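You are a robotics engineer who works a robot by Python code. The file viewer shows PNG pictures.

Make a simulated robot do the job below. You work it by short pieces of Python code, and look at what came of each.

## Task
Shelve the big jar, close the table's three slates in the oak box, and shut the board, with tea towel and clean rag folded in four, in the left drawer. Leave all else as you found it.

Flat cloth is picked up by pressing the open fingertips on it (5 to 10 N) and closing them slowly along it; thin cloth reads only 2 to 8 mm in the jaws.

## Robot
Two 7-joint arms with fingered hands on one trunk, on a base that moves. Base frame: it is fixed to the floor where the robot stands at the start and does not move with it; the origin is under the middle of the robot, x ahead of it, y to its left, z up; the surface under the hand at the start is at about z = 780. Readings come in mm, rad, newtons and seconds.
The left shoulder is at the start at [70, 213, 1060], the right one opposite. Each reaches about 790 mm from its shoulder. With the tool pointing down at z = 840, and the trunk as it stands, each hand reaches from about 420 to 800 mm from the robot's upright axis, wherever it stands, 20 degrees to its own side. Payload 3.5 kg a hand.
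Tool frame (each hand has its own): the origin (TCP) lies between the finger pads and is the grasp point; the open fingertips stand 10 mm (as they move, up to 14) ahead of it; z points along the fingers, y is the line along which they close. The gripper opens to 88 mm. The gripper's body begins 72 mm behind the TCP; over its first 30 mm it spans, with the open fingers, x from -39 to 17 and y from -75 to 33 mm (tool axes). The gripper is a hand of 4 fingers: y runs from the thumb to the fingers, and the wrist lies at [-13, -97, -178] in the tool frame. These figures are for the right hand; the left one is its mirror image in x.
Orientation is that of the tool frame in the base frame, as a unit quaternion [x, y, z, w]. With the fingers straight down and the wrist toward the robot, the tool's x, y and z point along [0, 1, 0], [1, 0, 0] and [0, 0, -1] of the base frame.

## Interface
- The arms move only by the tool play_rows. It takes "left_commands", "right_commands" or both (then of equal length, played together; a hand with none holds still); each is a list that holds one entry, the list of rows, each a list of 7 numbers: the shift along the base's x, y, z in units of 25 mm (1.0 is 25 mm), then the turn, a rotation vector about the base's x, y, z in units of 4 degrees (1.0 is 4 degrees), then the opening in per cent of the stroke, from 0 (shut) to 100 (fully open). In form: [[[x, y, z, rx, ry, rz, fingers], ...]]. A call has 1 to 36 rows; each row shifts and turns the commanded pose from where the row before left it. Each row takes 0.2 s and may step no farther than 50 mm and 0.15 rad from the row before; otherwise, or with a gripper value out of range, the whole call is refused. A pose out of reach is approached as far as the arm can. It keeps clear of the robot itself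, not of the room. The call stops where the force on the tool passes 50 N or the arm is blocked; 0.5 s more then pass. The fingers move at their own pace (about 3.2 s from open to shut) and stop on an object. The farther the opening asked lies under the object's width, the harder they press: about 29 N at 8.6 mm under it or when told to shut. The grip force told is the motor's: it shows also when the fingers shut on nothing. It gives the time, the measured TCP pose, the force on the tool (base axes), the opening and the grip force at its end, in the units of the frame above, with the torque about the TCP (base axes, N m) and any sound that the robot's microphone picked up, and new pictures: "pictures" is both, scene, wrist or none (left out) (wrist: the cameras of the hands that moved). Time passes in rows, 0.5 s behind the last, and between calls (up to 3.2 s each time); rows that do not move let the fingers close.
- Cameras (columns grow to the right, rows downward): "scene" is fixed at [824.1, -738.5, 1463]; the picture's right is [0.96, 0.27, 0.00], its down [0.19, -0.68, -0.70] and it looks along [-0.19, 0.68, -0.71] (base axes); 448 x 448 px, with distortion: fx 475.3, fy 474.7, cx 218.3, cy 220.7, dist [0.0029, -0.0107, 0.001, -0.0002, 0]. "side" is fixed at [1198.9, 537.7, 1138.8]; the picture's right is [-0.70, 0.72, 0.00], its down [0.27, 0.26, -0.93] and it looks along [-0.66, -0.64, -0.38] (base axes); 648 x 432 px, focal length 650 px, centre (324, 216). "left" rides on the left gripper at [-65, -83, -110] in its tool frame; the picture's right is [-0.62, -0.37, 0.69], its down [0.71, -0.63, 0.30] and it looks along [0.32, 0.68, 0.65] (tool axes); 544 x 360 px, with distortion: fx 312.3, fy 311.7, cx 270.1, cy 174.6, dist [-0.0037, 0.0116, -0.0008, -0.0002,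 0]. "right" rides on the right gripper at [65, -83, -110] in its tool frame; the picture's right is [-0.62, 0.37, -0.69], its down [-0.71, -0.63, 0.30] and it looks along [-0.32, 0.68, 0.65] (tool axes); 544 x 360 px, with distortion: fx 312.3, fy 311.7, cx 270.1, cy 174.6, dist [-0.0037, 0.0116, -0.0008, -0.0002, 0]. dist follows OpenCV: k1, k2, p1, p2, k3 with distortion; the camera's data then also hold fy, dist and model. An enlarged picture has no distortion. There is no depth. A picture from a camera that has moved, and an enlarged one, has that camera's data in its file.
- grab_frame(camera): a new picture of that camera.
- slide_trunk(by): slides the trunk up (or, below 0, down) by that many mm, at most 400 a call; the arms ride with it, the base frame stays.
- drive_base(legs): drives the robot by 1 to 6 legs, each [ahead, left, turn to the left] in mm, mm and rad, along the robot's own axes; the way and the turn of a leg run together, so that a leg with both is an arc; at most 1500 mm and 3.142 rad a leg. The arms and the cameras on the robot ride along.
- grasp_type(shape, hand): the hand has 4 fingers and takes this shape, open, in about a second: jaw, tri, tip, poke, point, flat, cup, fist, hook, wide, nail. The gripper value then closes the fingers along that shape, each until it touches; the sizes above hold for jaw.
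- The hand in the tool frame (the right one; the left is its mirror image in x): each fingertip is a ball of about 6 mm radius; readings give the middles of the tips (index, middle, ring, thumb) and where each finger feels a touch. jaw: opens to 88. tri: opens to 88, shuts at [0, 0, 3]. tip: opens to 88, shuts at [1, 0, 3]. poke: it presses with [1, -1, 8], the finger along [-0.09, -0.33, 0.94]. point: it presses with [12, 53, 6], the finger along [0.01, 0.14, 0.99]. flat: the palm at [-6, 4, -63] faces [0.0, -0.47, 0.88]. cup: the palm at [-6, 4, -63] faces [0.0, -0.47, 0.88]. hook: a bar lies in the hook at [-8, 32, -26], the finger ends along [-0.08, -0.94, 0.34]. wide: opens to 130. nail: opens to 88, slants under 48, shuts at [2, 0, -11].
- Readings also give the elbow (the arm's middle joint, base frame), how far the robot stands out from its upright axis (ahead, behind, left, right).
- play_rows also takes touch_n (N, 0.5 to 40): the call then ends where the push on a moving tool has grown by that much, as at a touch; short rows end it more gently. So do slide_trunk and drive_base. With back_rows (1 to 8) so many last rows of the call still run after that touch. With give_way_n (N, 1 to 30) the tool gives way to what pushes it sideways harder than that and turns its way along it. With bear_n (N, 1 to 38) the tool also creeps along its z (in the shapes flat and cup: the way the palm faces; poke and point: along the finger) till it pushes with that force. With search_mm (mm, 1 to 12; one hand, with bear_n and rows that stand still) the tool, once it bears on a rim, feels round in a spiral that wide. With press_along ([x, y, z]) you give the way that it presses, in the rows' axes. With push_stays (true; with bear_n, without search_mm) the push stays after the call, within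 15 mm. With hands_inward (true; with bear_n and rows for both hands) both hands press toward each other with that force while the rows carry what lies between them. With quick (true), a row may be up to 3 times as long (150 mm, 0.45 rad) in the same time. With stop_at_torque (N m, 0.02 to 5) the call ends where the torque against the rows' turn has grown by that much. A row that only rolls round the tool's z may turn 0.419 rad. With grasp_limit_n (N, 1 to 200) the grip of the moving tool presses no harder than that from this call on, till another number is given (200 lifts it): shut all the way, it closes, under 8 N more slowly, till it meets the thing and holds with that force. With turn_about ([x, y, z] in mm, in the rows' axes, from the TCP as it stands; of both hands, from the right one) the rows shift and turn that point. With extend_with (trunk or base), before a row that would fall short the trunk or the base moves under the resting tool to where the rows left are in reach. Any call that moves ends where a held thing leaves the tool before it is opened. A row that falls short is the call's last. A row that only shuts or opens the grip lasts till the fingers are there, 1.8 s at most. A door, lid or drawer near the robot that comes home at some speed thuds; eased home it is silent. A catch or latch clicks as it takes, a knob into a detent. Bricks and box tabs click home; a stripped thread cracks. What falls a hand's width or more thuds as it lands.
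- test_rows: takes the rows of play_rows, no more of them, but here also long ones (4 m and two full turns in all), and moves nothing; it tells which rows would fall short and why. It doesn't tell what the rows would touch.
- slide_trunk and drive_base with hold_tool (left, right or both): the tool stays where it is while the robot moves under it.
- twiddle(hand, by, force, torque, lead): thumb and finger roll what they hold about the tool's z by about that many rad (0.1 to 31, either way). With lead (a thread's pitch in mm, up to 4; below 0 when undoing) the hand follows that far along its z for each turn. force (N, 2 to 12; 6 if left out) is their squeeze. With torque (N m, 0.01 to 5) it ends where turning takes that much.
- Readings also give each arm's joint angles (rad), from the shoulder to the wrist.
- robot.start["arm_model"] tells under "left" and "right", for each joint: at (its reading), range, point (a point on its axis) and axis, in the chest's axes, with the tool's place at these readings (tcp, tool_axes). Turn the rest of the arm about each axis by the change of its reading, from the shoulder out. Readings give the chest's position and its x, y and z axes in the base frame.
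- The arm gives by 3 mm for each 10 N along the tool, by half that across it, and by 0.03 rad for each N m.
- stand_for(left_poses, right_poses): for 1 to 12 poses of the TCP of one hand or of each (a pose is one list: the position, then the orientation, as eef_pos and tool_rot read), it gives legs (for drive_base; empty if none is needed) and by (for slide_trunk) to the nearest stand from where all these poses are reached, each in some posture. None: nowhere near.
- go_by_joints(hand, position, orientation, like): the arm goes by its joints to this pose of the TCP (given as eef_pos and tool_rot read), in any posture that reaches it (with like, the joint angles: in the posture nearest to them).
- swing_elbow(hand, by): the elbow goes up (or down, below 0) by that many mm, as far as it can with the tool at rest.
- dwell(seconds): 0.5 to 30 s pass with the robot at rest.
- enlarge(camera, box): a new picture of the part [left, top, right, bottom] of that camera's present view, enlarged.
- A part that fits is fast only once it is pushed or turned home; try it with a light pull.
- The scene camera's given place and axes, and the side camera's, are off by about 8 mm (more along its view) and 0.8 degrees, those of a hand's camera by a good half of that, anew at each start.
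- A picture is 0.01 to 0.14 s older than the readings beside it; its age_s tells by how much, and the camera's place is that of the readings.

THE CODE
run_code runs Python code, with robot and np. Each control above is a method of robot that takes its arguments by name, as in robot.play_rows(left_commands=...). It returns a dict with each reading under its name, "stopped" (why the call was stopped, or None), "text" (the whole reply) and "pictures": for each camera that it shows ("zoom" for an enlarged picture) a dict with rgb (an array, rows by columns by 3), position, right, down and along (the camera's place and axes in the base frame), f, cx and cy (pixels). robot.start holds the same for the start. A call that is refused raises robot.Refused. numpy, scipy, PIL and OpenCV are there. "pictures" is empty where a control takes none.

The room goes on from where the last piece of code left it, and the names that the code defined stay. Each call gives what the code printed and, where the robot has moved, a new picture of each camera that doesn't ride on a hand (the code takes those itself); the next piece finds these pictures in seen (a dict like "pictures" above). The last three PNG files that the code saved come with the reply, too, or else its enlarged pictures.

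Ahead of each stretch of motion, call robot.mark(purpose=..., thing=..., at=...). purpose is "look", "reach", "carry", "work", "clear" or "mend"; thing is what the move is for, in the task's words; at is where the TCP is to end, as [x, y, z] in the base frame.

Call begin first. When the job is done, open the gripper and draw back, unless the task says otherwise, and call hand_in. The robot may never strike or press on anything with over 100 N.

Request:
begin()

```text
The code runs in /workdir/runs/start0.
time: 0.0
left_eef_pos: [437.5, 230.3, 936.2]
left_tool_rot: [0.707, 0.707, 0.003, 0.003]
left_contact_force: [0.0, 0.0, 0.0]
left_torque: [0.0, 0.0, 0.0]
left_grip_width: 87.6
left_grasp_force: 0.2
left_shape: jaw
left_fingertips: [[-4.4, 49.2, 1.6], [8.8, 50.0, 2.8], [22.6, 49.7, -0.3], [-0.5, -49.7, 1.2]]
left_joint angles: [2.656, 0.881, 0.764, 2.358, 1.051, 0.12, -0.236]
left_elbow: [183.0, 428.2, 1229.9]
right_eef_pos: [508.1, -233.0, 913.4]
right_tool_rot: [0.705, 0.709, -0.002, -0.003]
right_contact_force: [0.0, 0.0, 0.0]
right_torque: [0.0, 0.0, 0.0]
right_grip_width: 87.6
right_grasp_force: 0.1
right_shape: jaw
right_fingertips: [[5.1, 49.0, 1.5], [-9.8, 50.1, 3.7], [-22.7, 49.7, 0.3], [0.2, -50.2, 1.8]]
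right_joint angles: [2.723, 0.213, 0.042, 2.1, 0.136, 0.023, -0.166]
right_elbow: [214.0, -274.1, 1312.0]
trunk travel left (down, up): [-623.0, 217.0]
robot x, y, heading: [3.5, -1.1, 0.003]
stands out: [570.0, 260.0, 500.0, 330.0]
chest position: [2.7, 0.4, 1059.5]
chest axes: [[1.0, 0.0, -0.0026], [0.0, 1.0, -0.0004], [0.0026, 0.0004, 1.0]]
at 0 s; pictures: scene, side
```

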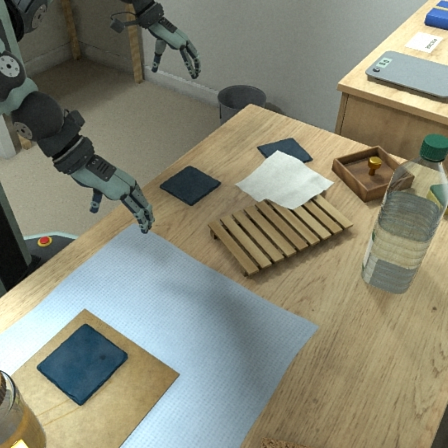

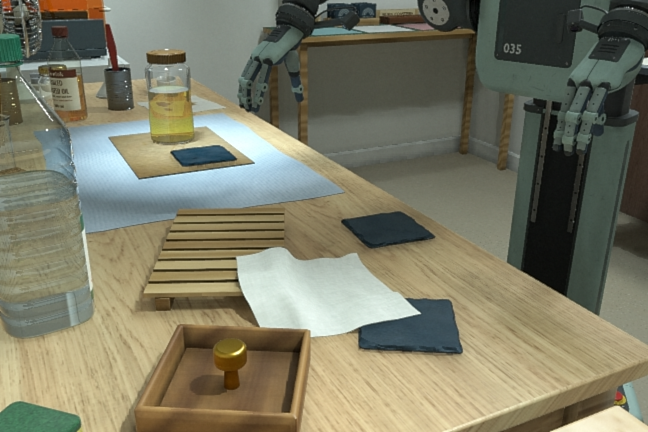

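```python
import os, json
from PIL import Image
print(os.getcwd())
print(robot.start.keys())
print(robot.start['arm_model'])
def save(p,name,scale=1):
    im=Image.fromarray(p['rgb'])
    if scale!=1: im=im.resize((int(im.width*scale),int(im.height*scale)),Image.LANCZOS)
    im.save(name)
P={}
for c in ['scene','side','left','right']:
    r=robot.grab_frame(camera=c)
    P[c]=r['pictures'][c]
    print(c,{k:v for k,v in P[c].items() if k!='rgb'})
save(P['left'],'l.png',2); save(P['right'],'r.png',2); save(P['scene'],'s.png',2)
print([m for m in dir(robot) if not m.startswith('_')])
```

```text
/workdir/runs/start0
dict_keys(['stopped', 'text', 'time', 'left_eef_pos', 'left_tool_rot', 'left_contact_force', 'left_torque', 'left_grip_width', 'left_grasp_force', 'left_shape', 'left_fingertips', 'left_joint angles', 'left_elbow', 'right_eef_pos', 'right_tool_rot', 'right_contact_force', 'right_torque', 'right_grip_width', 'right_grasp_force', 'right_shape', 'right_fingertips', 'right_joint angles', 'right_elbow', 'trunk travel left (down, up)', 'robot x, y, heading', 'stands out', 'chest position', 'chest axes', 'pictures', 'arm_model'])
{'left': {'at': [2.65639, 0.88104, 0.76411, 2.35846, 1.05051, 0.11956, -0.23579], 'range': [[-1.15192, 2.96706], [-0.40143, 2.56563], [-2.56563, 2.56563], [0.03491, 2.51327], [-1.46608, 1.46608], [-2.00713, 2.00713], [-3.00197, 3.00197]], 'point': [[67.3, 145.0, 0.4], [67.3, 212.5, 0.4], [93.4, 280.7, 50.3], [180.0, 427.3, 170.8], [296.6, 244.1, 118.1], [333.8, 242.1, 56.1], [367.4, 242.1, 12.6]], 'axis': [[0.0, -1.0, -0.0004], [-0.8858, -0.0002, 0.4641], [-0.2953, -0.7712, -0.564], [0.3544, 0.4598, -0.8143], [0.8371, 0.232, 0.4953], [0.1854, -0.9723, 0.1422], [-0.6108, -0.0006, 0.7918]], 'slides': [False, False, False, False, False, False,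 False], 'tcp': [432.7, 229.6, -120.6], 'tool_axes': [[-0.0004, 1.0, 0.0005], [0.9999, 0.0004, 0.0113], [0.0113, 0.0005, -0.9999]]}, 'right': {'at': [2.72271, 0.21293, 0.04224, 2.09911, 0.13561, 0.02321, -0.16581], 'range': [[-1.15192, 2.96706], [-0.40143, 2.56563], [-2.56563, 2.56563], [0.03491, 2.51327], [-1.46608, 1.46608], [-2.00713, 2.00713], [-3.00197, 3.00197]], 'point': [[67.3, -145.8, 0.3], [67.3, -213.3, 0.3], [102.2, -232.1, 79.4], [210.4, -274.6, 252.6], [365.1, -247.7, 93.5], [407.1, -247.1, 34.7], [440.1, -246.8, -9.3]], 'axis': [[0.0, -1.0, -0.0004], [0.9146, 0.0002, -0.4044], [0.3952, -0.2118, 0.8938], [0.0469, 0.9764, 0.2106], [-0.8037, 0.1621, -0.5725], [-0.1267, -0.9867, -0.1015], [0.5999, 0.0053, -0.8001]], 'slides': [False, False, False, False, False, False, False], 'tcp': [503.5, -233.5, -143.3], 'tool_axes': [[-0.0054, 1.0, 0.0026], [1.0, 0.0054, -0.0024], [-0.0024, 0.0025, -1.0]]}}
scene {'position': array([ 824.1, -738.5, 1463. ]), 'right': array([0.9626, 0.2708, 0.    ]), 'down': array([ 0.1926, -0.6847, -0.7029]), 'along': array([-0.1904,  0.6767, -0.7112]), 'f': 475.3, 'cx': 218.3, 'cy': 220.7, 'fy': 474.7, 'dist': array([ 0.0029, -0.0107,  0.001 , -0.0002,  0.    ]), 'model': 'radial', 'age_s': 0.035}
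side {'position': array([1198.9,  537.7, 1138.8]), 'right': array([-0.6965,  0.7176,  0.    ]), 'down': array([ 0.2716,  0.2636, -0.9256]), 'along': array([-0.6642, -0.6447, -0.3785]), 'f': 649.9, 'cx': 324.0, 'cy': 216.0, 'age_s': 0.032}
left {'position': array([ 355.1,  165.7, 1045.8]), 'right': array([-0.3643, -0.6207, -0.6942]), 'down': array([-0.6283,  0.7141, -0.3087]), 'along': array([ 0.6874,  0.3237, -0.6502]), 'f': 312.3, 'cx': 270.1, 'cy': 174.6, 'fy': 311.7, 'dist': array([-0.0037,  0.0116, -0.0008, -0.0002,  0.    ]), 'model': 'radial', 'age_s': 0.051}
right {'position': array([ 425.4, -168.4, 1023.7]), 'right': array([ 0.3771, -0.6186,  0.6893]), 'down': array([-0.6289, -0.7174, -0.2998]), 'along': array([ 0.68  , -0.3204, -0.6595]), 'f': 312.3, 'cx': 270.1, 'cy': 174.6, 'fy': 311.7, 'dist': array([-0.0037,  0.0116, -0.0008, -0.0002,  0.    ]), 'model': 'radial', 'age_s': 0.021}
['Refused', 'start']
at 0 s; pictures: l.png, r.png, s.png
```

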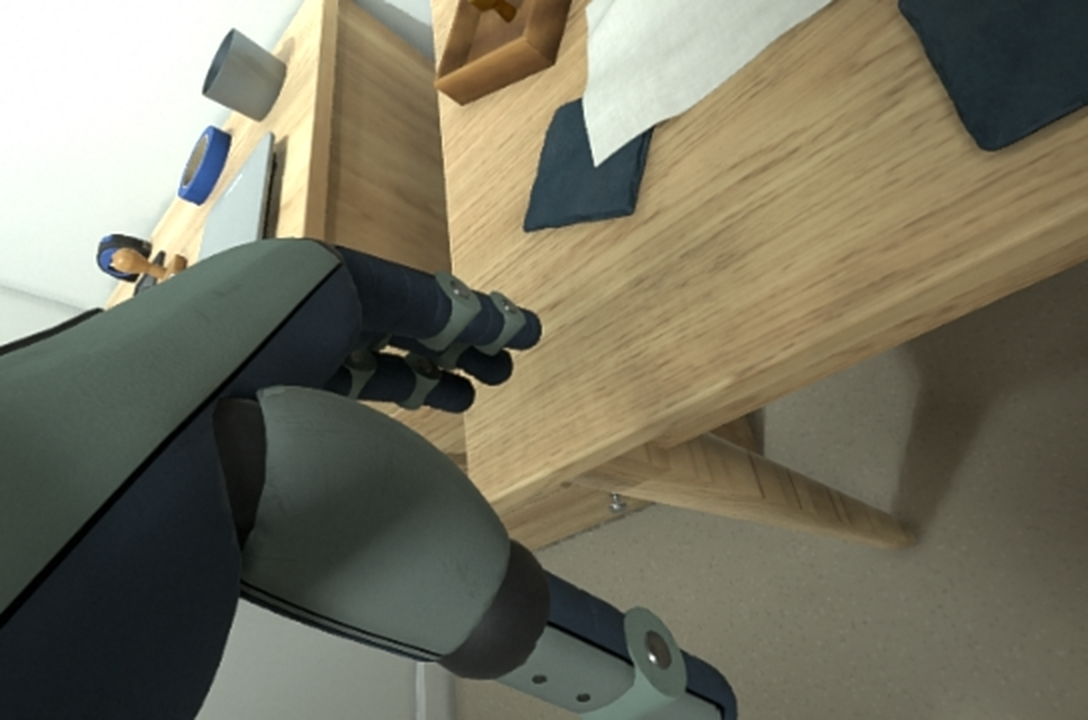

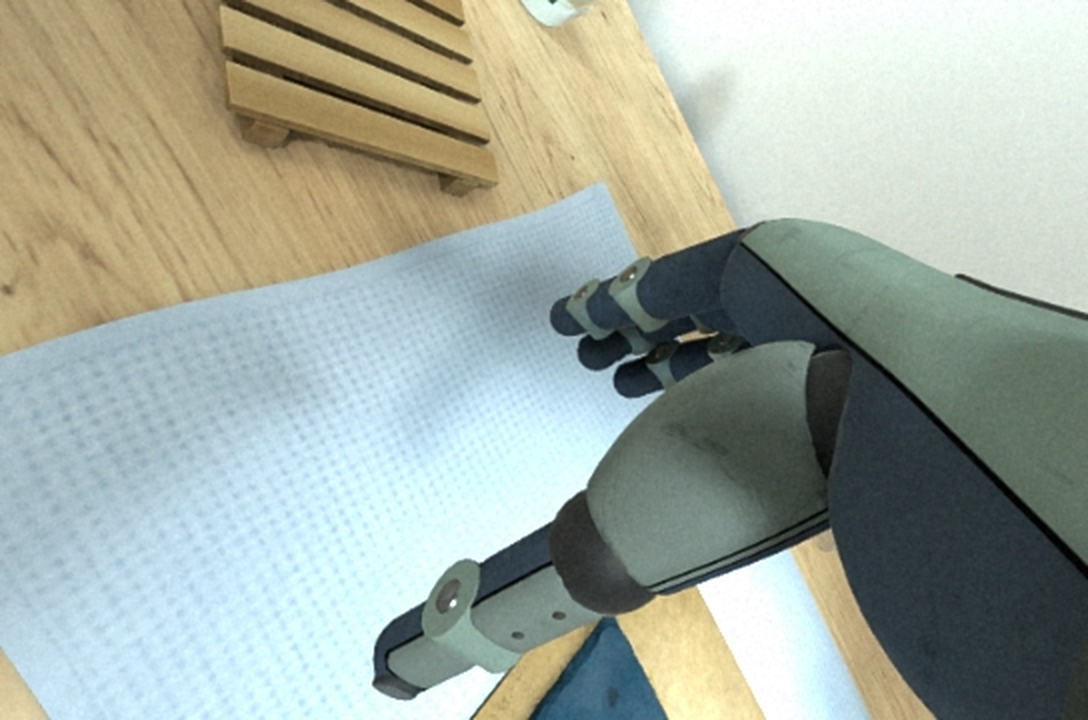

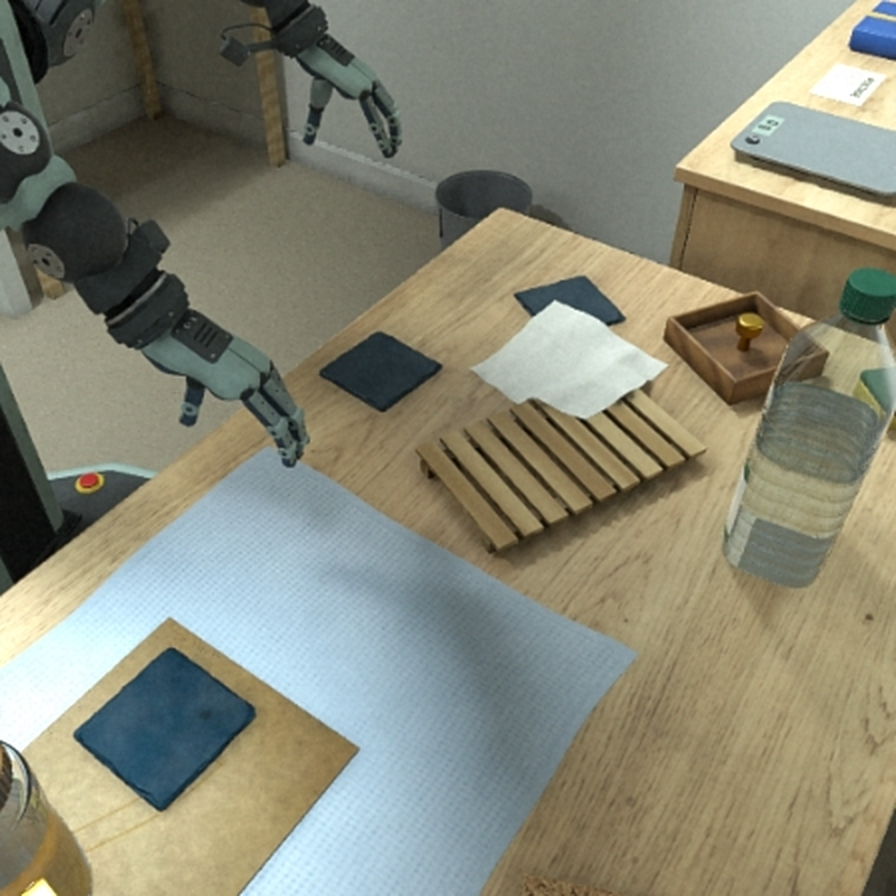

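```python
Z=[]
for i,b in enumerate([[0,0,260,200],[220,0,520,200],[100,280,360,432]]):
    r=robot.enlarge(camera='side',box=b)
    z=r['pictures']['zoom']; Z.append(z)
    print(z['rgb'].shape,{k:v for k,v in z.items() if k!='rgb'})
    save(z,f'z{i}.png',1.5)
```

```text
(432, 648, 3) {'position': array([1198.9,  537.7, 1138.8]), 'right': array([-0.6965,  0.7176,  0.    ]), 'down': array([ 0.2716,  0.2636, -0.9256]), 'along': array([-0.6642, -0.6447, -0.3785]), 'f': 1403.8, 'cx': 699.8, 'cy': 466.6, 'age_s': 0.032}
(432, 648, 3) {'position': array([1198.9,  537.7, 1138.8]), 'right': array([-0.6965,  0.7176,  0.    ]), 'down': array([ 0.2716,  0.2636, -0.9256]), 'along': array([-0.6642, -0.6447, -0.3785]), 'f': 1403.8, 'cx': 224.6, 'cy': 466.6, 'age_s': 0.032}
(432, 648, 3) {'position': array([1198.9,  537.7, 1138.8]), 'right': array([-0.6965,  0.7176,  0.    ]), 'down': array([ 0.2716,  0.2636, -0.9256]), 'along': array([-0.6642, -0.6447, -0.3785]), 'f': 1619.8, 'cx': 558.3, 'cy': -106.3, 'age_s': 0.032}
at 0 s; pictures: z0.png, z1.png, z2.png
```

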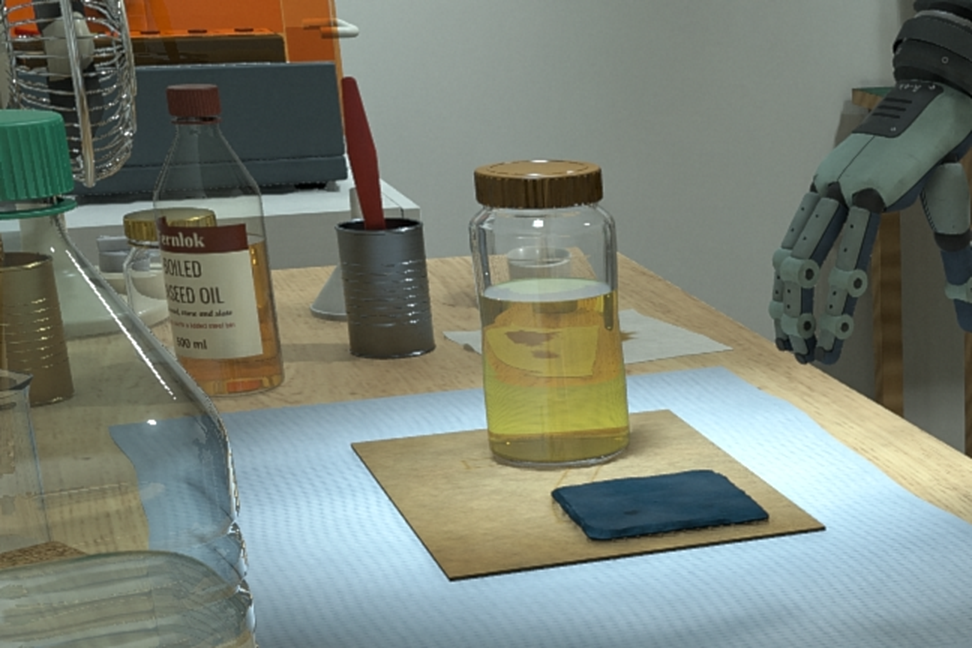

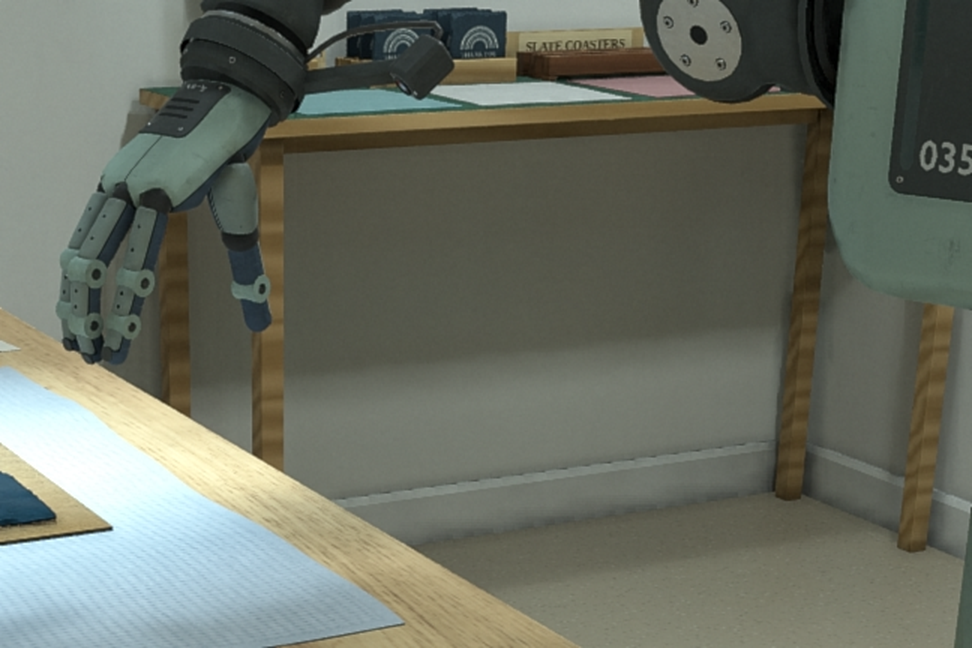

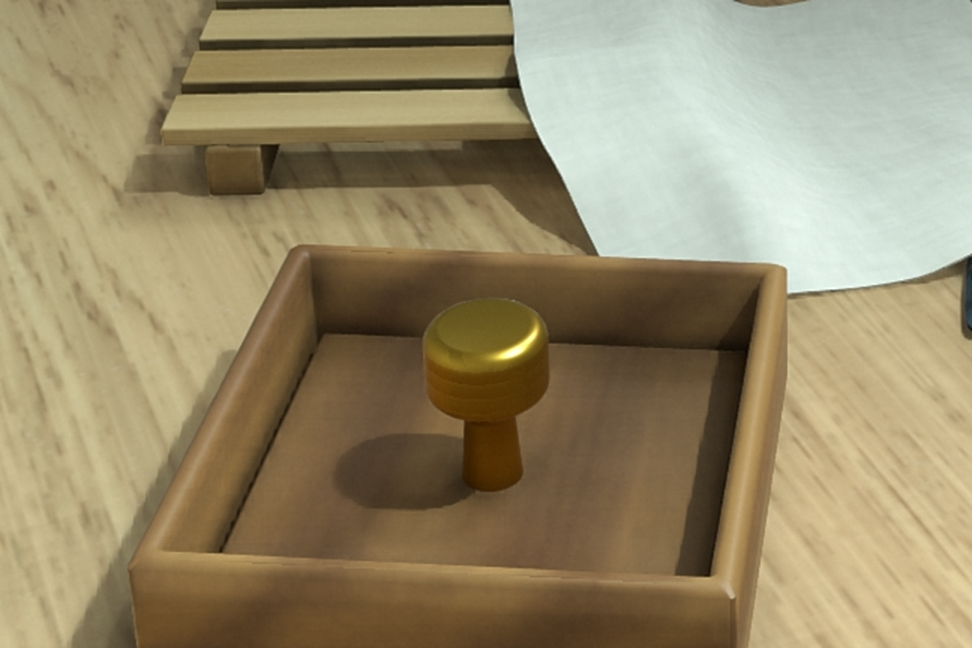

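```python
import cv2
def ray(p,u,v):
    if 'dist' in p and p['dist'] is not None and np.any(p['dist']):
        K=np.array([[p['f'],0,p['cx']],[0,p.get('fy',p['f']),p['cy']],[0,0,1]])
        x,y=cv2.undistortPoints(np.array([[[u,v]]],float),K,np.array(p['dist'],float))[0,0]
    else:
        x=(u-p['cx'])/p['f']; y=(v-p['cy'])/p.get('fy',p['f'])
    d=np.array(p['along'])+x*np.array(p['right'])+y*np.array(p['down'])
    return np.array(p['position'],float),d/np.linalg.norm(d)
def onz(p,u,v,z=780):
    o,d=ray(p,u,v); return o+d*(z-o[2])/d[2]
def proj(p,X):
    X=np.atleast_2d(np.array(X,float))-p['position']
    c=np.stack([X@p['right'],X@p['down'],X@p['along']],1)
    x=c[:,0]/c[:,2]; y=c[:,1]/c[:,2]
    if 'dist' in p and p['dist'] is not None:
        k1,k2,p1,p2,k3=p['dist']; r2=x*x+y*y; f=1+k1*r2+k2*r2*r2+k3*r2**3
        x,y=x*f+2*p1*x*y+p2*(r2+2*x*x), y*f+p1*(r2+2*y*y)+2*p2*x*y
    return np.stack([x*p['f']+p['cx'],y*p.get('fy',p['f'])+p['cy']],1)
def tri(*obs):
    A=np.zeros((3,3)); b=np.zeros(3); R=[]
    for p,u,v in obs:
        o,d=ray(p,u,v); M=np.eye(3)-np.outer(d,d); A+=M; b+=M@o; R.append((o,M))
    X=np.linalg.solve(A,b)
    return X.round(1),[round(float(np.linalg.norm(M@(X-o))),1) for o,M in R]
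def zoom(cam,box,name=None,s=1.5):
    z=robot.enlarge(camera=cam,box=box)['pictures']['zoom']
    if name: save(z,name,s)
    return z
np.set_printoptions(suppress=True,precision=2,linewidth=160)
a=zoom('side',[300,0,450,70],'z0.png')
b=zoom('side',[480,0,648,260],'z1.png')
c=zoom('scene',[0,0,200,160],'z2.png',2)
```

```text
at 0 s; pictures: z0.png, z1.png, z2.png
```

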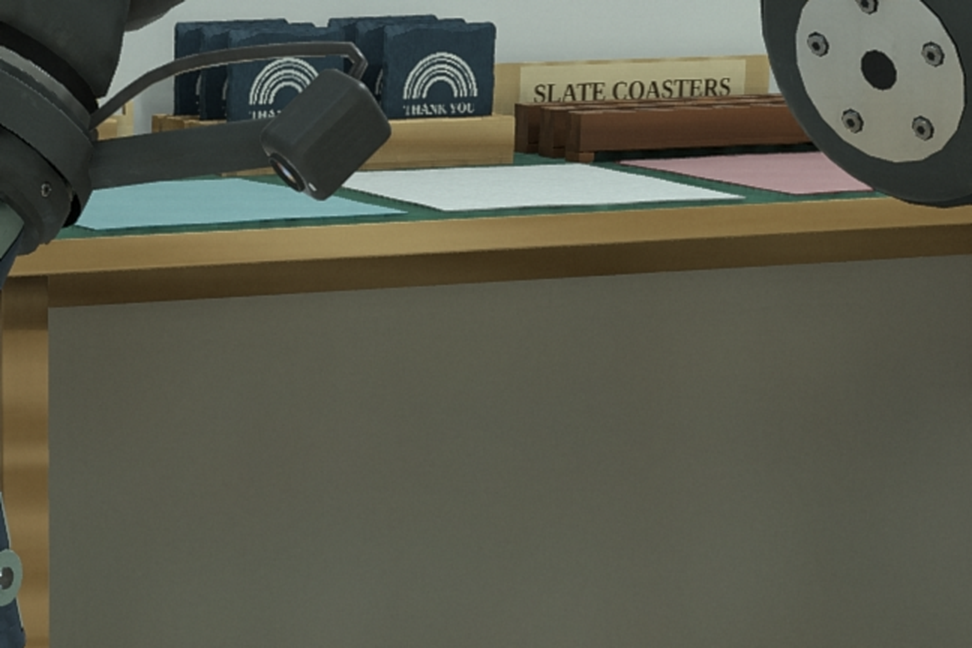

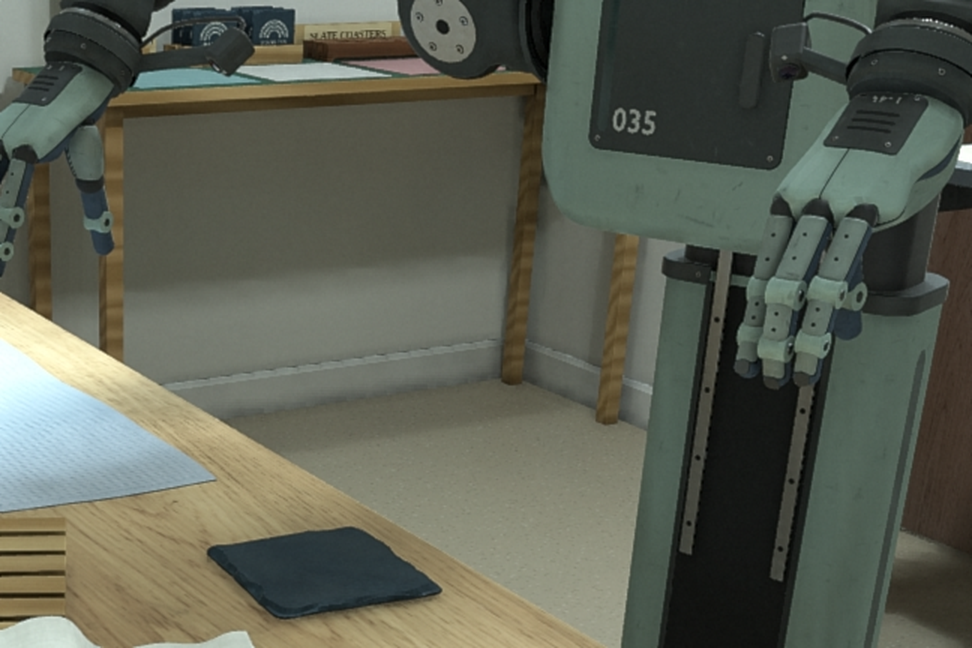

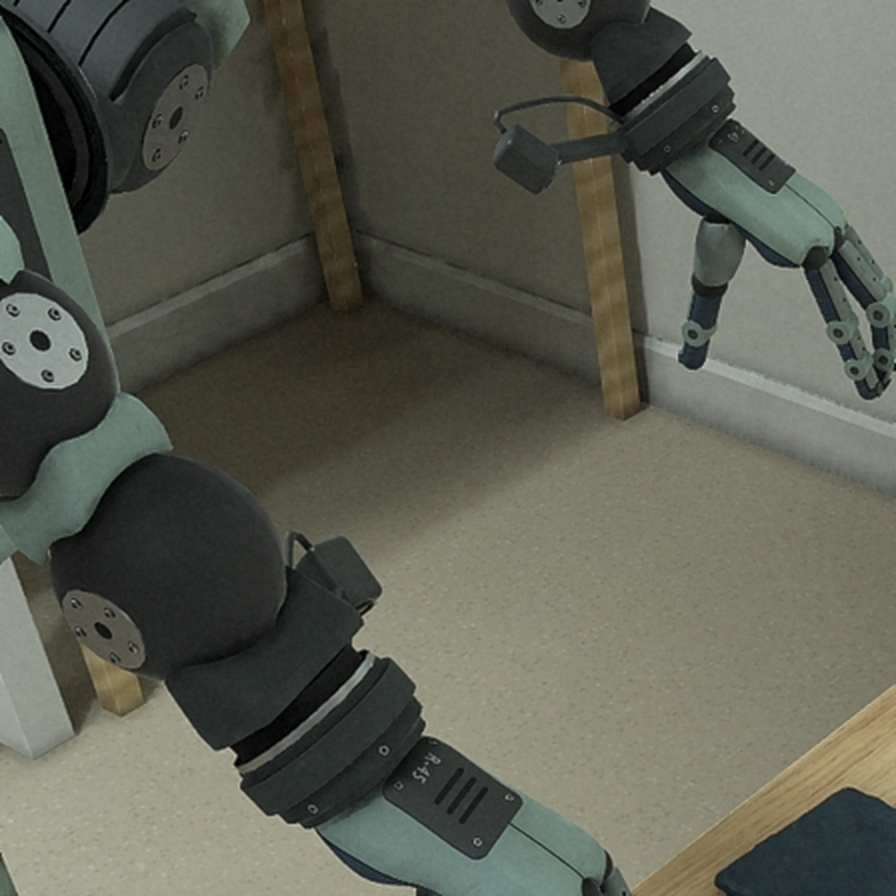

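```python
a=zoom('scene',[310,0,448,138],'z0.png',2)
b=zoom('side',[0,0,150,130],'z1.png')
c=zoom('side',[500,300,648,432],'z2.png',1.5)
```

```text
at 0 s; pictures: z0.png, z1.png, z2.png
```

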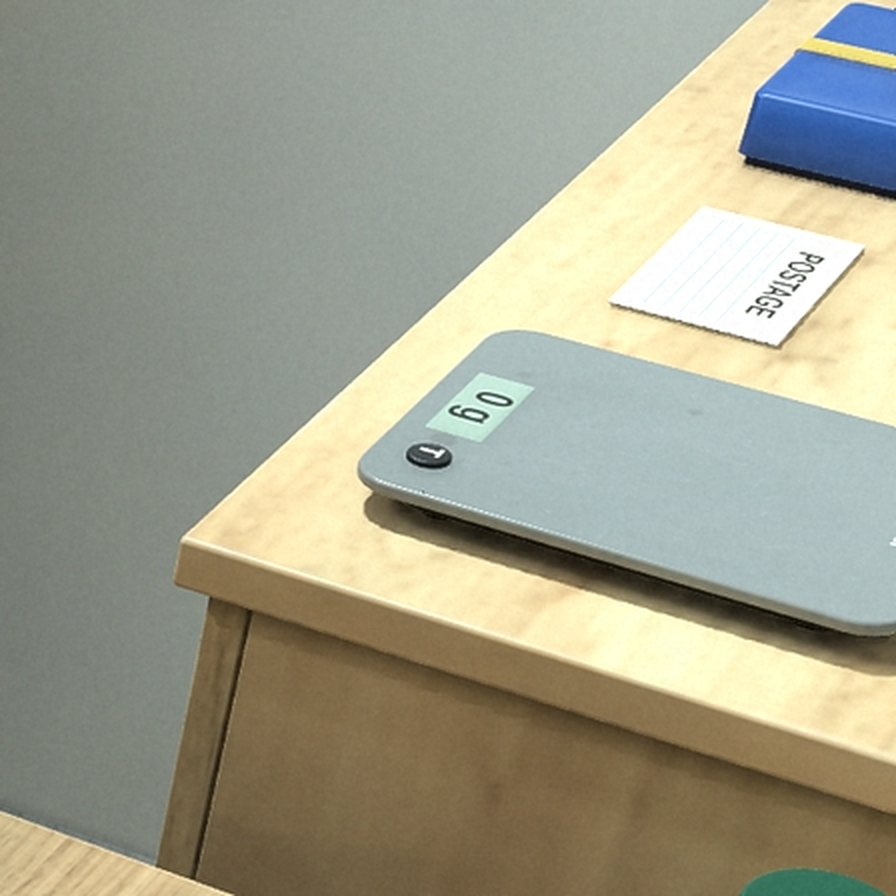

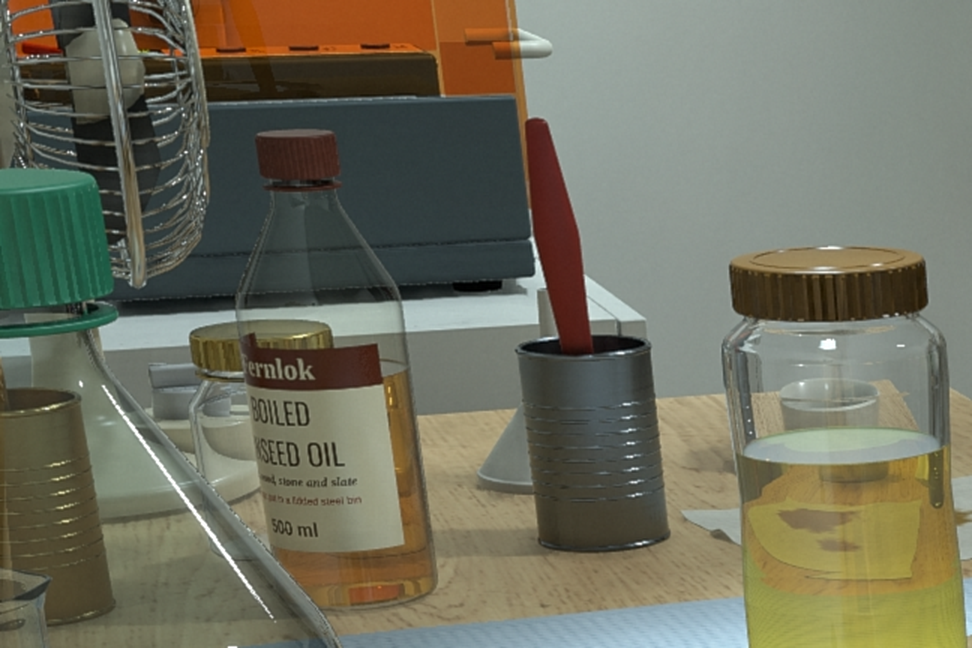

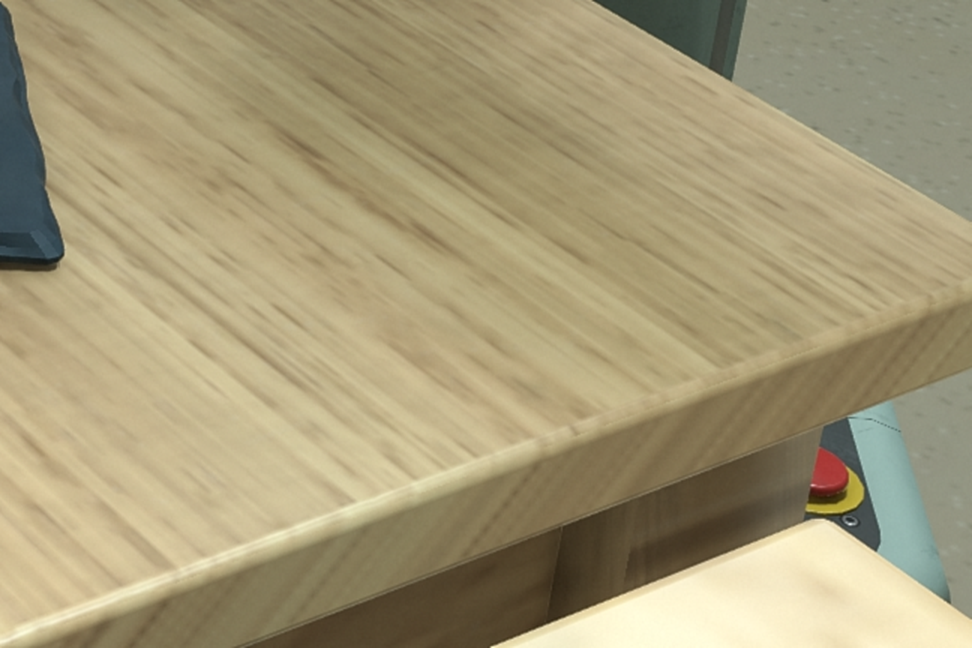

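```python
def ortho(p,z=780,xr=(300,1300),yr=(-1300,600),res=2.0):
    # image: up = +x, left = +y
    xs=np.arange(xr[1],xr[0],-res); ys=np.arange(yr[1],yr[0],-res)
    Y,X=np.meshgrid(ys,xs)
    pts=np.stack([X.ravel(),Y.ravel(),np.full(X.size,z)],1)
    uv=proj(p,pts); dep=(pts-p['position'])@p['along']; uv[dep<=0]=-10
    m=uv.reshape(X.shape+(2,)).astype(np.float32)
    return cv2.remap(p['rgb'],m[...,0],m[...,1],cv2.INTER_CUBIC,borderValue=(0,0,0))
def grid(im,xr,yr,res,step=100):
    im=np.ascontiguousarray(im).copy()
    for x in range(int(np.ceil(xr[0]/step))*step,int(xr[1])+1,step):
        v=int(round((xr[1]-x)/res)); cv2.line(im,(0,v),(im.shape[1],v),(255,0,0),1); cv2.putText(im,str(x),(2,v-2),0,0.4,(255,255,0),1)
    for y in range(int(np.ceil(yr[0]/step))*step,int(yr[1])+1,step):
        u=int(round((yr[1]-y)/res)); cv2.line(im,(u,0),(u,im.shape[0]),(255,0,0),1); cv2.putText(im,str(y),(u+2,12),0,0.4,(255,255,0),1)
    return im
def omap(p,name,z=780,xr=(300,1300),yr=(-1300,600),res=2.0,step=100):
    im=grid(ortho(p,z,xr,yr,res),xr,yr,res,step); Image.fromarray(im).save(name); return im
omap(P['scene'],'o1.png',xr=(300,1200),yr=(-900,500),res=1.3)
omap(P['side'],'o2.png',xr=(300,1200),yr=(-1500,500),res=1.6)
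S=P['scene'];D=P['side']
print('slate A corner',tri((S,220.5,183.5),(D,341,220.5)))
print('table corner',tri((S,250,104),(D,648,345)))
print('towel corner',tri((S,136,222),(D,343,192)))
```

```text
slate A corner (array([618.2,   0.2, 805.3]), [5.0, 5.0])
table corner (array([593.7, 384.4, 772.7]), [10.0, 10.0])
towel corner (array([ 474.9, -127.6,  774.8]), [5.2, 5.2])
at 0 s; pictures: o1.png, o2.png
```

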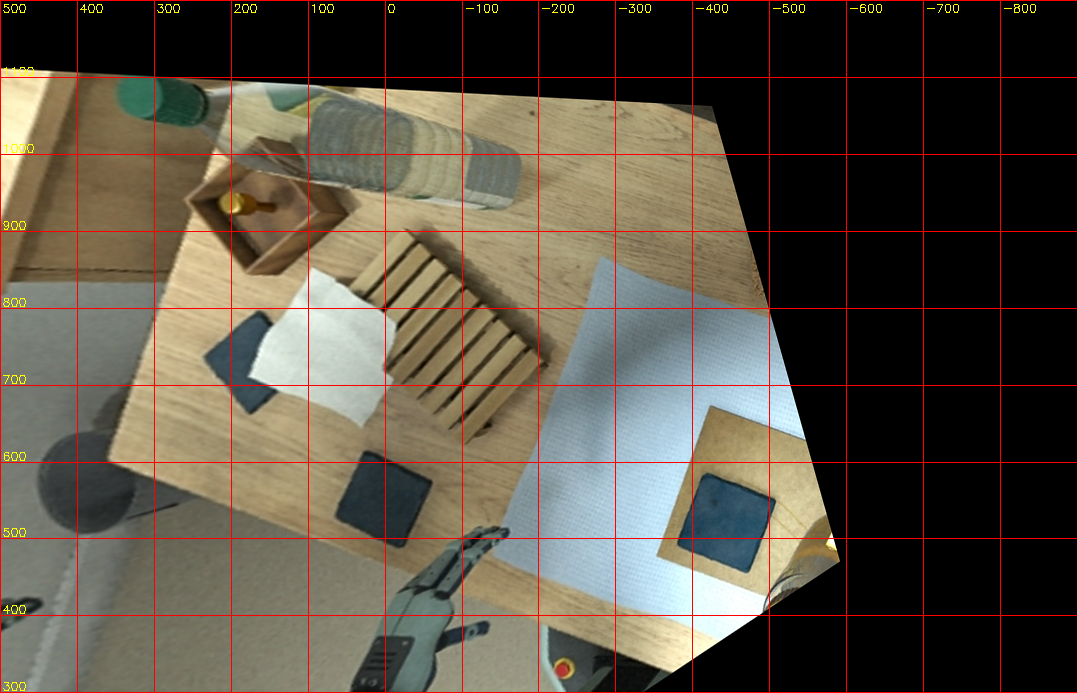

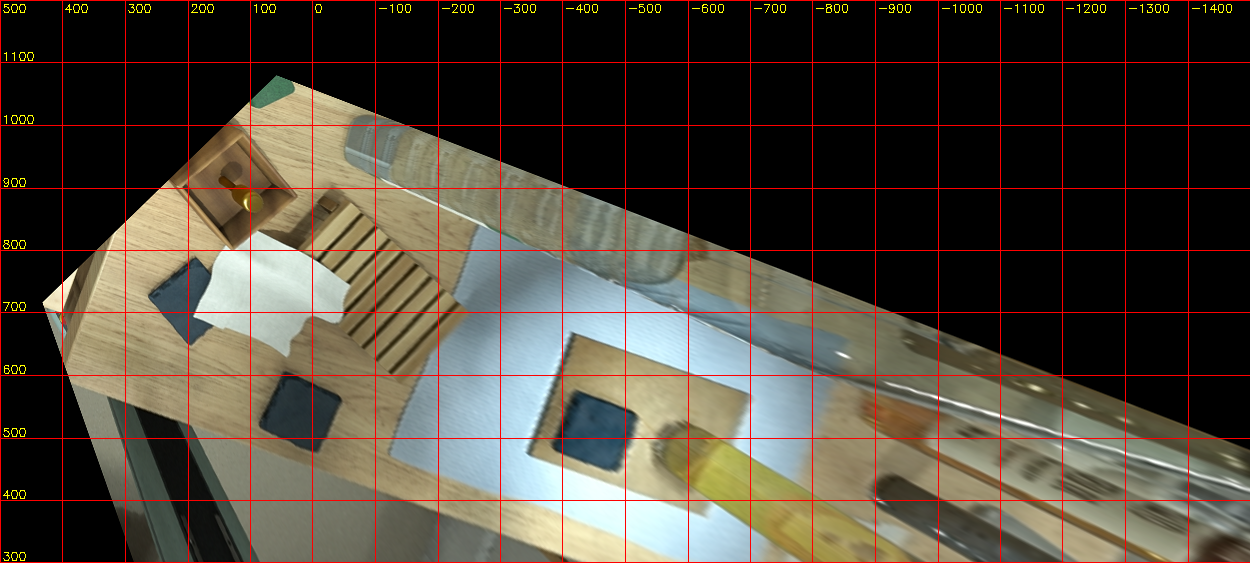

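```python
a=zoom('left',[220,160,480,340],'z0.png',2)
b=zoom('left',[0,0,260,180],'z1.png',2)
c=zoom('left',[200,0,460,180],'z2.png',2)
```

```text
at 0 s; pictures: z0.png, z1.png, z2.png
```

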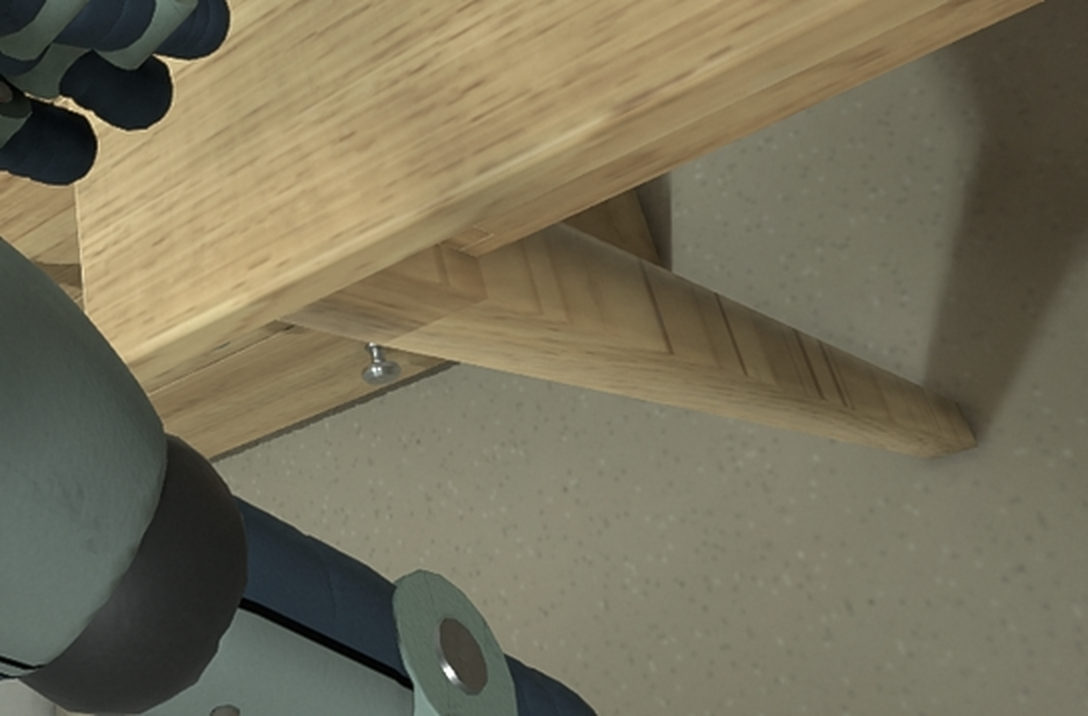

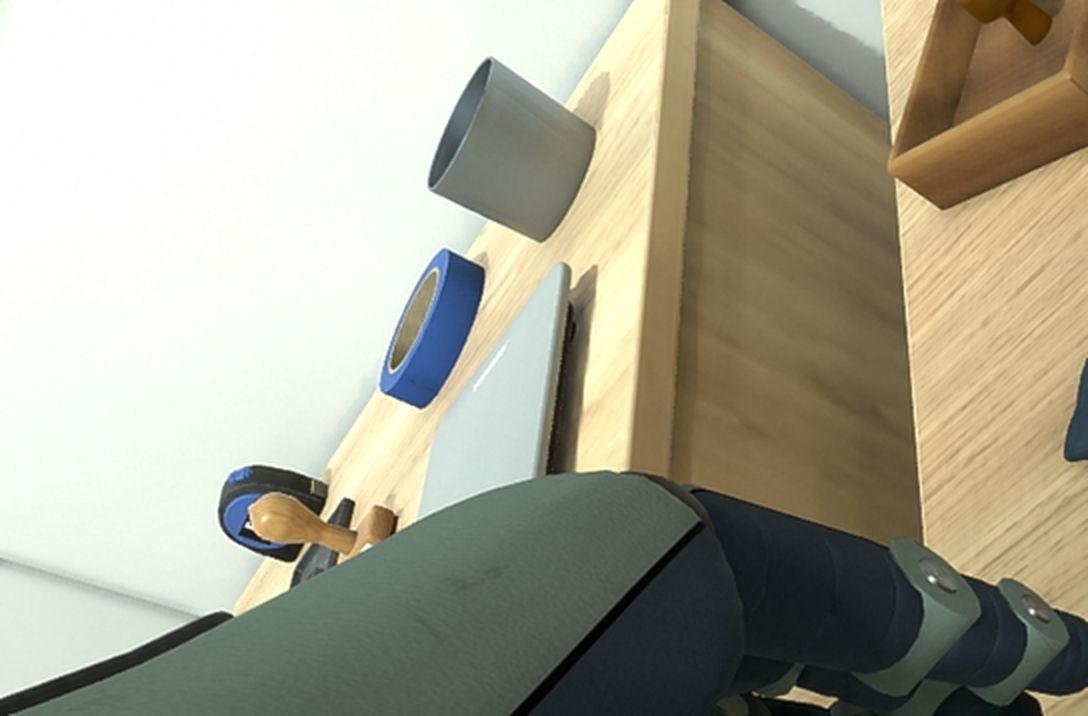

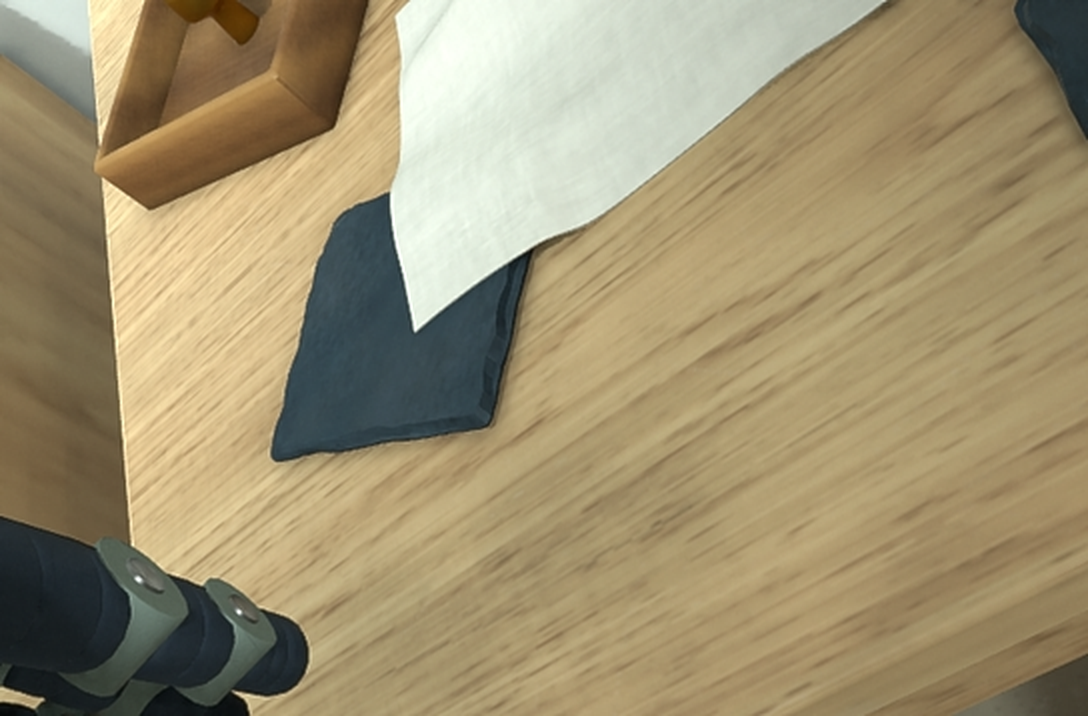

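```python
print('side: corner legs',onz(D,471,153,0),onz(D,503,170,0),onz(D,520,168,0),onz(D,330,165,0), 'redfurn',onz(D,622,211,0),onz(D,648,219,0))
print('scene: leg',onz(S,77,60,0),onz(S,139,83,0),onz(S,27,148,0),'white',onz(S,8,158,0),'wall',onz(S,145,80,0),onz(S,218,105,0))
L=P['left']
print('table leg',onz(L,455,270,0),'cab bottom',onz(L,270,275,0),onz(L,326,252,0))
print('cab top corner',tri((S,338,83),(D,627,410)))
for z in (760,780,790): print(z,onz(S,250,104,z),onz(D,648,344,z),onz(S,0,297,z),onz(D,184,78,z), onz(S,448,403,z))
```

```text
side: corner legs [-2145.51 -1465.39     0.  ] [-1985.73 -1156.79     0.  ] [-2084.95 -1106.41     0.  ] [-1377.35 -1915.01     0.  ] redfurn [-1823.53  -436.45     0.  ] [-1806.52  -312.39     0.  ]
scene: leg [-852.03 1823.1     0.  ] [-349.8  1656.57    0.  ] [-648.34  892.48    0.  ] white [-694.55  793.76    0.  ] wall [-328.36 1700.31    0.  ] [ 179.12 1547.74    0.  ]
table leg [607.64 323.99   0.  ] cab bottom [1031.7   938.88    0.  ] [927.53 644.82   0.  ]
cab top corner (array([811.9, 432.4, 845.3]), [12.6, 12.6])
760 [597.46 388.84 760.  ] [551.85 378.94 760.  ] [ 311.05 -360.88  760.  ] [    8.46 -1242.77   760.  ] [1074.02 -347.93  760.  ]
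780 [603.9  356.77 780.  ] [586.01 387.33 780.  ] [ 325.65 -371.63  780.  ] [   71.31 -1148.77   780.  ] [1066.91 -359.05  780.  ]
790 [607.13 340.73 790.  ] [603.09 391.52 790.  ] [ 332.95 -377.    790.  ] [  102.74 -1101.77   790.  ] [1063.36 -364.6   790.  ]
at 0 s; pictures: none, as the robot has not moved
```

```python
from scipy.spatial.transform import Rotation as Rot, Slerp
TH=-0.351
RT=Rot.from_euler('z',TH).as_matrix()   # table frame (a: into table, b: left, z) -> base
def W(a,b=None,z=None):
    v=np.array(a,float) if b is None else np.array([a,b,z],float)
    return RT@v
def T(p): return RT.T@np.array(p,float)
ST=dict(robot.start)
GR={'left':100.,'right':100.}
def upd(r):
    for k,v in r.items():
        if k not in('pictures',): ST[k]=v
    return r
def pos(h): return np.array(ST[h+'_eef_pos'],float)
def rot(h): return Rot.from_quat(ST[h+'_tool_rot'])
def ori(y,z):
    "tool orientation from tool y and z given in TABLE frame"
    z=np.array(z,float); z/=np.linalg.norm(z); y=np.array(y,float); y-=z*(y@z); y/=np.linalg.norm(y)
    return Rot.from_matrix(RT@np.stack([np.cross(y,z),y,z],1))
def down(yaw_deg=0,tilt_deg=0):
    "fingers down; tool y points along table-frame yaw; tilt>0 swings the fingers forward (toward +y of tool)"
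    c,s=np.cos(np.radians(yaw_deg)),np.sin(np.radians(yaw_deg)); t=np.radians(tilt_deg)
    f=np.array([c,s,0.]); u=np.array([0,0,1.])
    return ori(f*np.cos(t)+u*np.sin(t), f*np.sin(t)-u*np.cos(t))
def show(r=None,hs=('left','right')):
    if r is not None:
        upd(r)
        if r.get('stopped'): print('STOPPED:',r['stopped'])
        extra=[l for l in r['text'].split('\n') if l and not l.startswith(('left_','right_','time:','trunk travel','robot x','stands out','chest '))]
        if extra: print(' | '.join(extra)[:900])
    for h in hs:
        M=RT.T@rot(h).as_matrix()
        print(h,'T',T(pos(h)).round(1),'y',M[:,1].round(2),'z',M[:,2].round(2),'F',T(ST[h+'_contact_force']).round(1),'w',ST[h+'_grip_width'],'g',ST[h+'_grasp_force'],'elb',T(ST[h+'_elbow']).round(0),'q',np.round(ST[h+'_joint angles'],2))
    b=ST['robot x, y, heading']; print('t',ST['time'],'base T',T([b[0],b[1],0])[:2].round(0),'hd',round(b[2]-TH,3),'chest z',ST['chest position'][2])
def mkpath(p0,R0,g0,wps,vmax=40,wmax=0.125,n=None,blend=True):
    """wps: list of (pos_base, Rot or None, grip or None). returns sampled poses with eased start/end"""
    Ps=[np.array(p0,float)];Rs=[R0];Gs=[g0]
    for p,R,g in wps:
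        Ps.append(Ps[-1] if p is None else np.array(p,float)); Rs.append(Rs[-1] if R is None else R); Gs.append(Gs[-1] if g is None else g)
    d=[max(np.linalg.norm(Ps[i+1]-Ps[i])/vmax,(Rs[i+1]*Rs[i].inv()).magnitude()/wmax,1e-3) for i in range(len(Ps)-1)]
    s=np.concatenate([[0],np.cumsum(d)])
    if n is None: n=max(1,int(np.ceil(s[-1]+ (1.0 if s[-1]>2 else 0))))
    w=np.ones(n)
    if n>3: w[0]=w[-1]=0.5
    t=np.cumsum(w)/w.sum()*s[-1]; t[-1]=s[-1]
    sl=Slerp(s,Rot.concatenate(Rs)); Pm=np.array(Ps)
    return [(np.array([np.interp(x,s,Pm[:,k]) for k in range(3)]),sl([x])[0],float(np.interp(x,s,Gs))) for x in t]
def torows(p0,R0,poses):
    rows=[]
    for p,R,g in poses:
        rows.append([float(x) for x in list((p-p0)/25)+list(np.degrees((R*R0.inv()).as_rotvec())/4)+[min(100,max(0,g))]]); p0,R0=p,R
    return rows
def plan(left=None,right=None,vmax=40,wmax=0.125,n=None,hold=0):
    W_={'left':left,'right':right}; hs=[h for h in W_ if W_[h] is not None]
    if n is None: n=max(len(mkpath(pos(h),rot(h),GR[h],W_[h],vmax,wmax)) for h in hs)
    out={}
    for h in hs:
        ps=mkpath(pos(h),rot(h),GR[h],W_[h],vmax,wmax,n); ps+=[ps[-1]]*hold
        out[h+'_commands']=[torows(pos(h),rot(h),ps)]
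    return out
PIC={}
def play(cmd,quiet=False,**kw):
    n=len(next(iter(cmd.values()))[0]); r=None
    for i in range(0,n,36):
        c={k:[v[0][i:i+36]] for k,v in cmd.items()}
        k2=dict(kw)
        if i+36<n: k2.pop('pictures',None)
        r=robot.play_rows(**c,**k2); upd(r)
        for k,v in c.items(): GR[k.split('_')[0]]=v[0][-1][6]
        if r.get('stopped'): break
    PIC.update(r['pictures'])
    if not quiet: show(r,[k.split('_')[0] for k in cmd])
    return r
def mv(left=None,right=None,vmax=40,wmax=0.125,n=None,hold=0,quiet=False,**kw):
    return play(plan(left,right,vmax,wmax,n,hold),quiet,**kw)
def test(left=None,right=None,**kw):
    c=plan(left,right,**kw); c={k:[v[0][:36]] for k,v in c.items()}
    r=robot.test_rows(**c); print(len(next(iter(c.values()))[0]),'rows:',r['text'][:1200]); return r
def grab(c,name=None,s=2):
    p=robot.grab_frame(camera=c)['pictures'][c]; PIC[c]=p
    if name: save(p,name,s)
    return p
def upright(p,name=None,f=420,size=(1100,900)):
    "re-render the picture with world-up upright"
    al=np.array(p['along']); rt=np.cross(al,[0,0,1.]); 
    if np.linalg.norm(rt)<0.3: rt=W(0,-1,0); rt=rt-al*(al@rt)
    rt/=np.linalg.norm(rt); dn=np.cross(al,rt)
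    u,v=np.meshgrid(np.arange(size[0]),np.arange(size[1]))
    d=al+((u-size[0]/2)/f)[...,None]*rt+((v-size[1]/2)/f)[...,None]*dn
    m=proj(p,p['position']+d.reshape(-1,3)*100).reshape(size[1],size[0],2).astype(np.float32)
    q=dict(rgb=cv2.remap(p['rgb'],m[...,0],m[...,1],cv2.INTER_CUBIC),position=p['position'],right=rt,down=dn,along=al,f=f,cx=size[0]/2,cy=size[1]/2)
    if name: save(q,name)
    return q
def tmap(p,name=None,z=780,ar=(400,1150),br=(-700,600),res=1.2,step=50,g=True):
    xs=np.arange(ar[1],ar[0],-res); ys=np.arange(br[1],br[0],-res)
    Y,X=np.meshgrid(ys,xs); pts=np.stack([X.ravel(),Y.ravel(),np.full(X.size,z)],1)@RT.T
    uv=proj(p,pts); dep=(pts-p['position'])@p['along']; uv[(dep<=0)|(dep<0.5*np.linalg.norm(pts-p['position'],axis=1))]=-10
    m=uv.reshape(X.shape+(2,)).astype(np.float32)
    im=cv2.remap(p['rgb'],m[...,0],m[...,1],cv2.INTER_CUBIC)
    if g:
        gi=grid(im,ar,br,res,step); im=cv2.addWeighted(im,0.45,gi,0.55,0)
    if name: Image.fromarray(im).save(name)
    return im
def Tz(p,u,v,z=780): return T(onz(p,u,v,z)).round(1)
def Ttri(*o):
    X,e=tri(*o); return T(X).round(1),e
show()
tmap(S,'o1.png'); tmap(D,'o2.png',br=(-1100,600),res=1.4)
```

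```text
left T [331.6 366.7 936.2] y [0.94 0.34 0.01] z [ 0.01  0.   -1.  ] F [0. 0. 0.] w 87.6 g 0.2 elb [  25.  465. 1230.] q [ 2.66  0.88  0.76  2.36  1.05  0.12 -0.24]
right T [557.2 -44.1 913.4] y [ 0.94  0.35 -0.01] z [-0.01 -0.   -1.  ] F [0. 0. 0.] w 87.6 g 0.1 elb [ 295. -184. 1312.] q [ 2.72  0.21  0.04  2.1   0.14  0.02 -0.17]
t 0.0 base T [4. 0.] hd 0.354 chest z 1059.5
at 0 s; pictures: o1.png, o2.png
```

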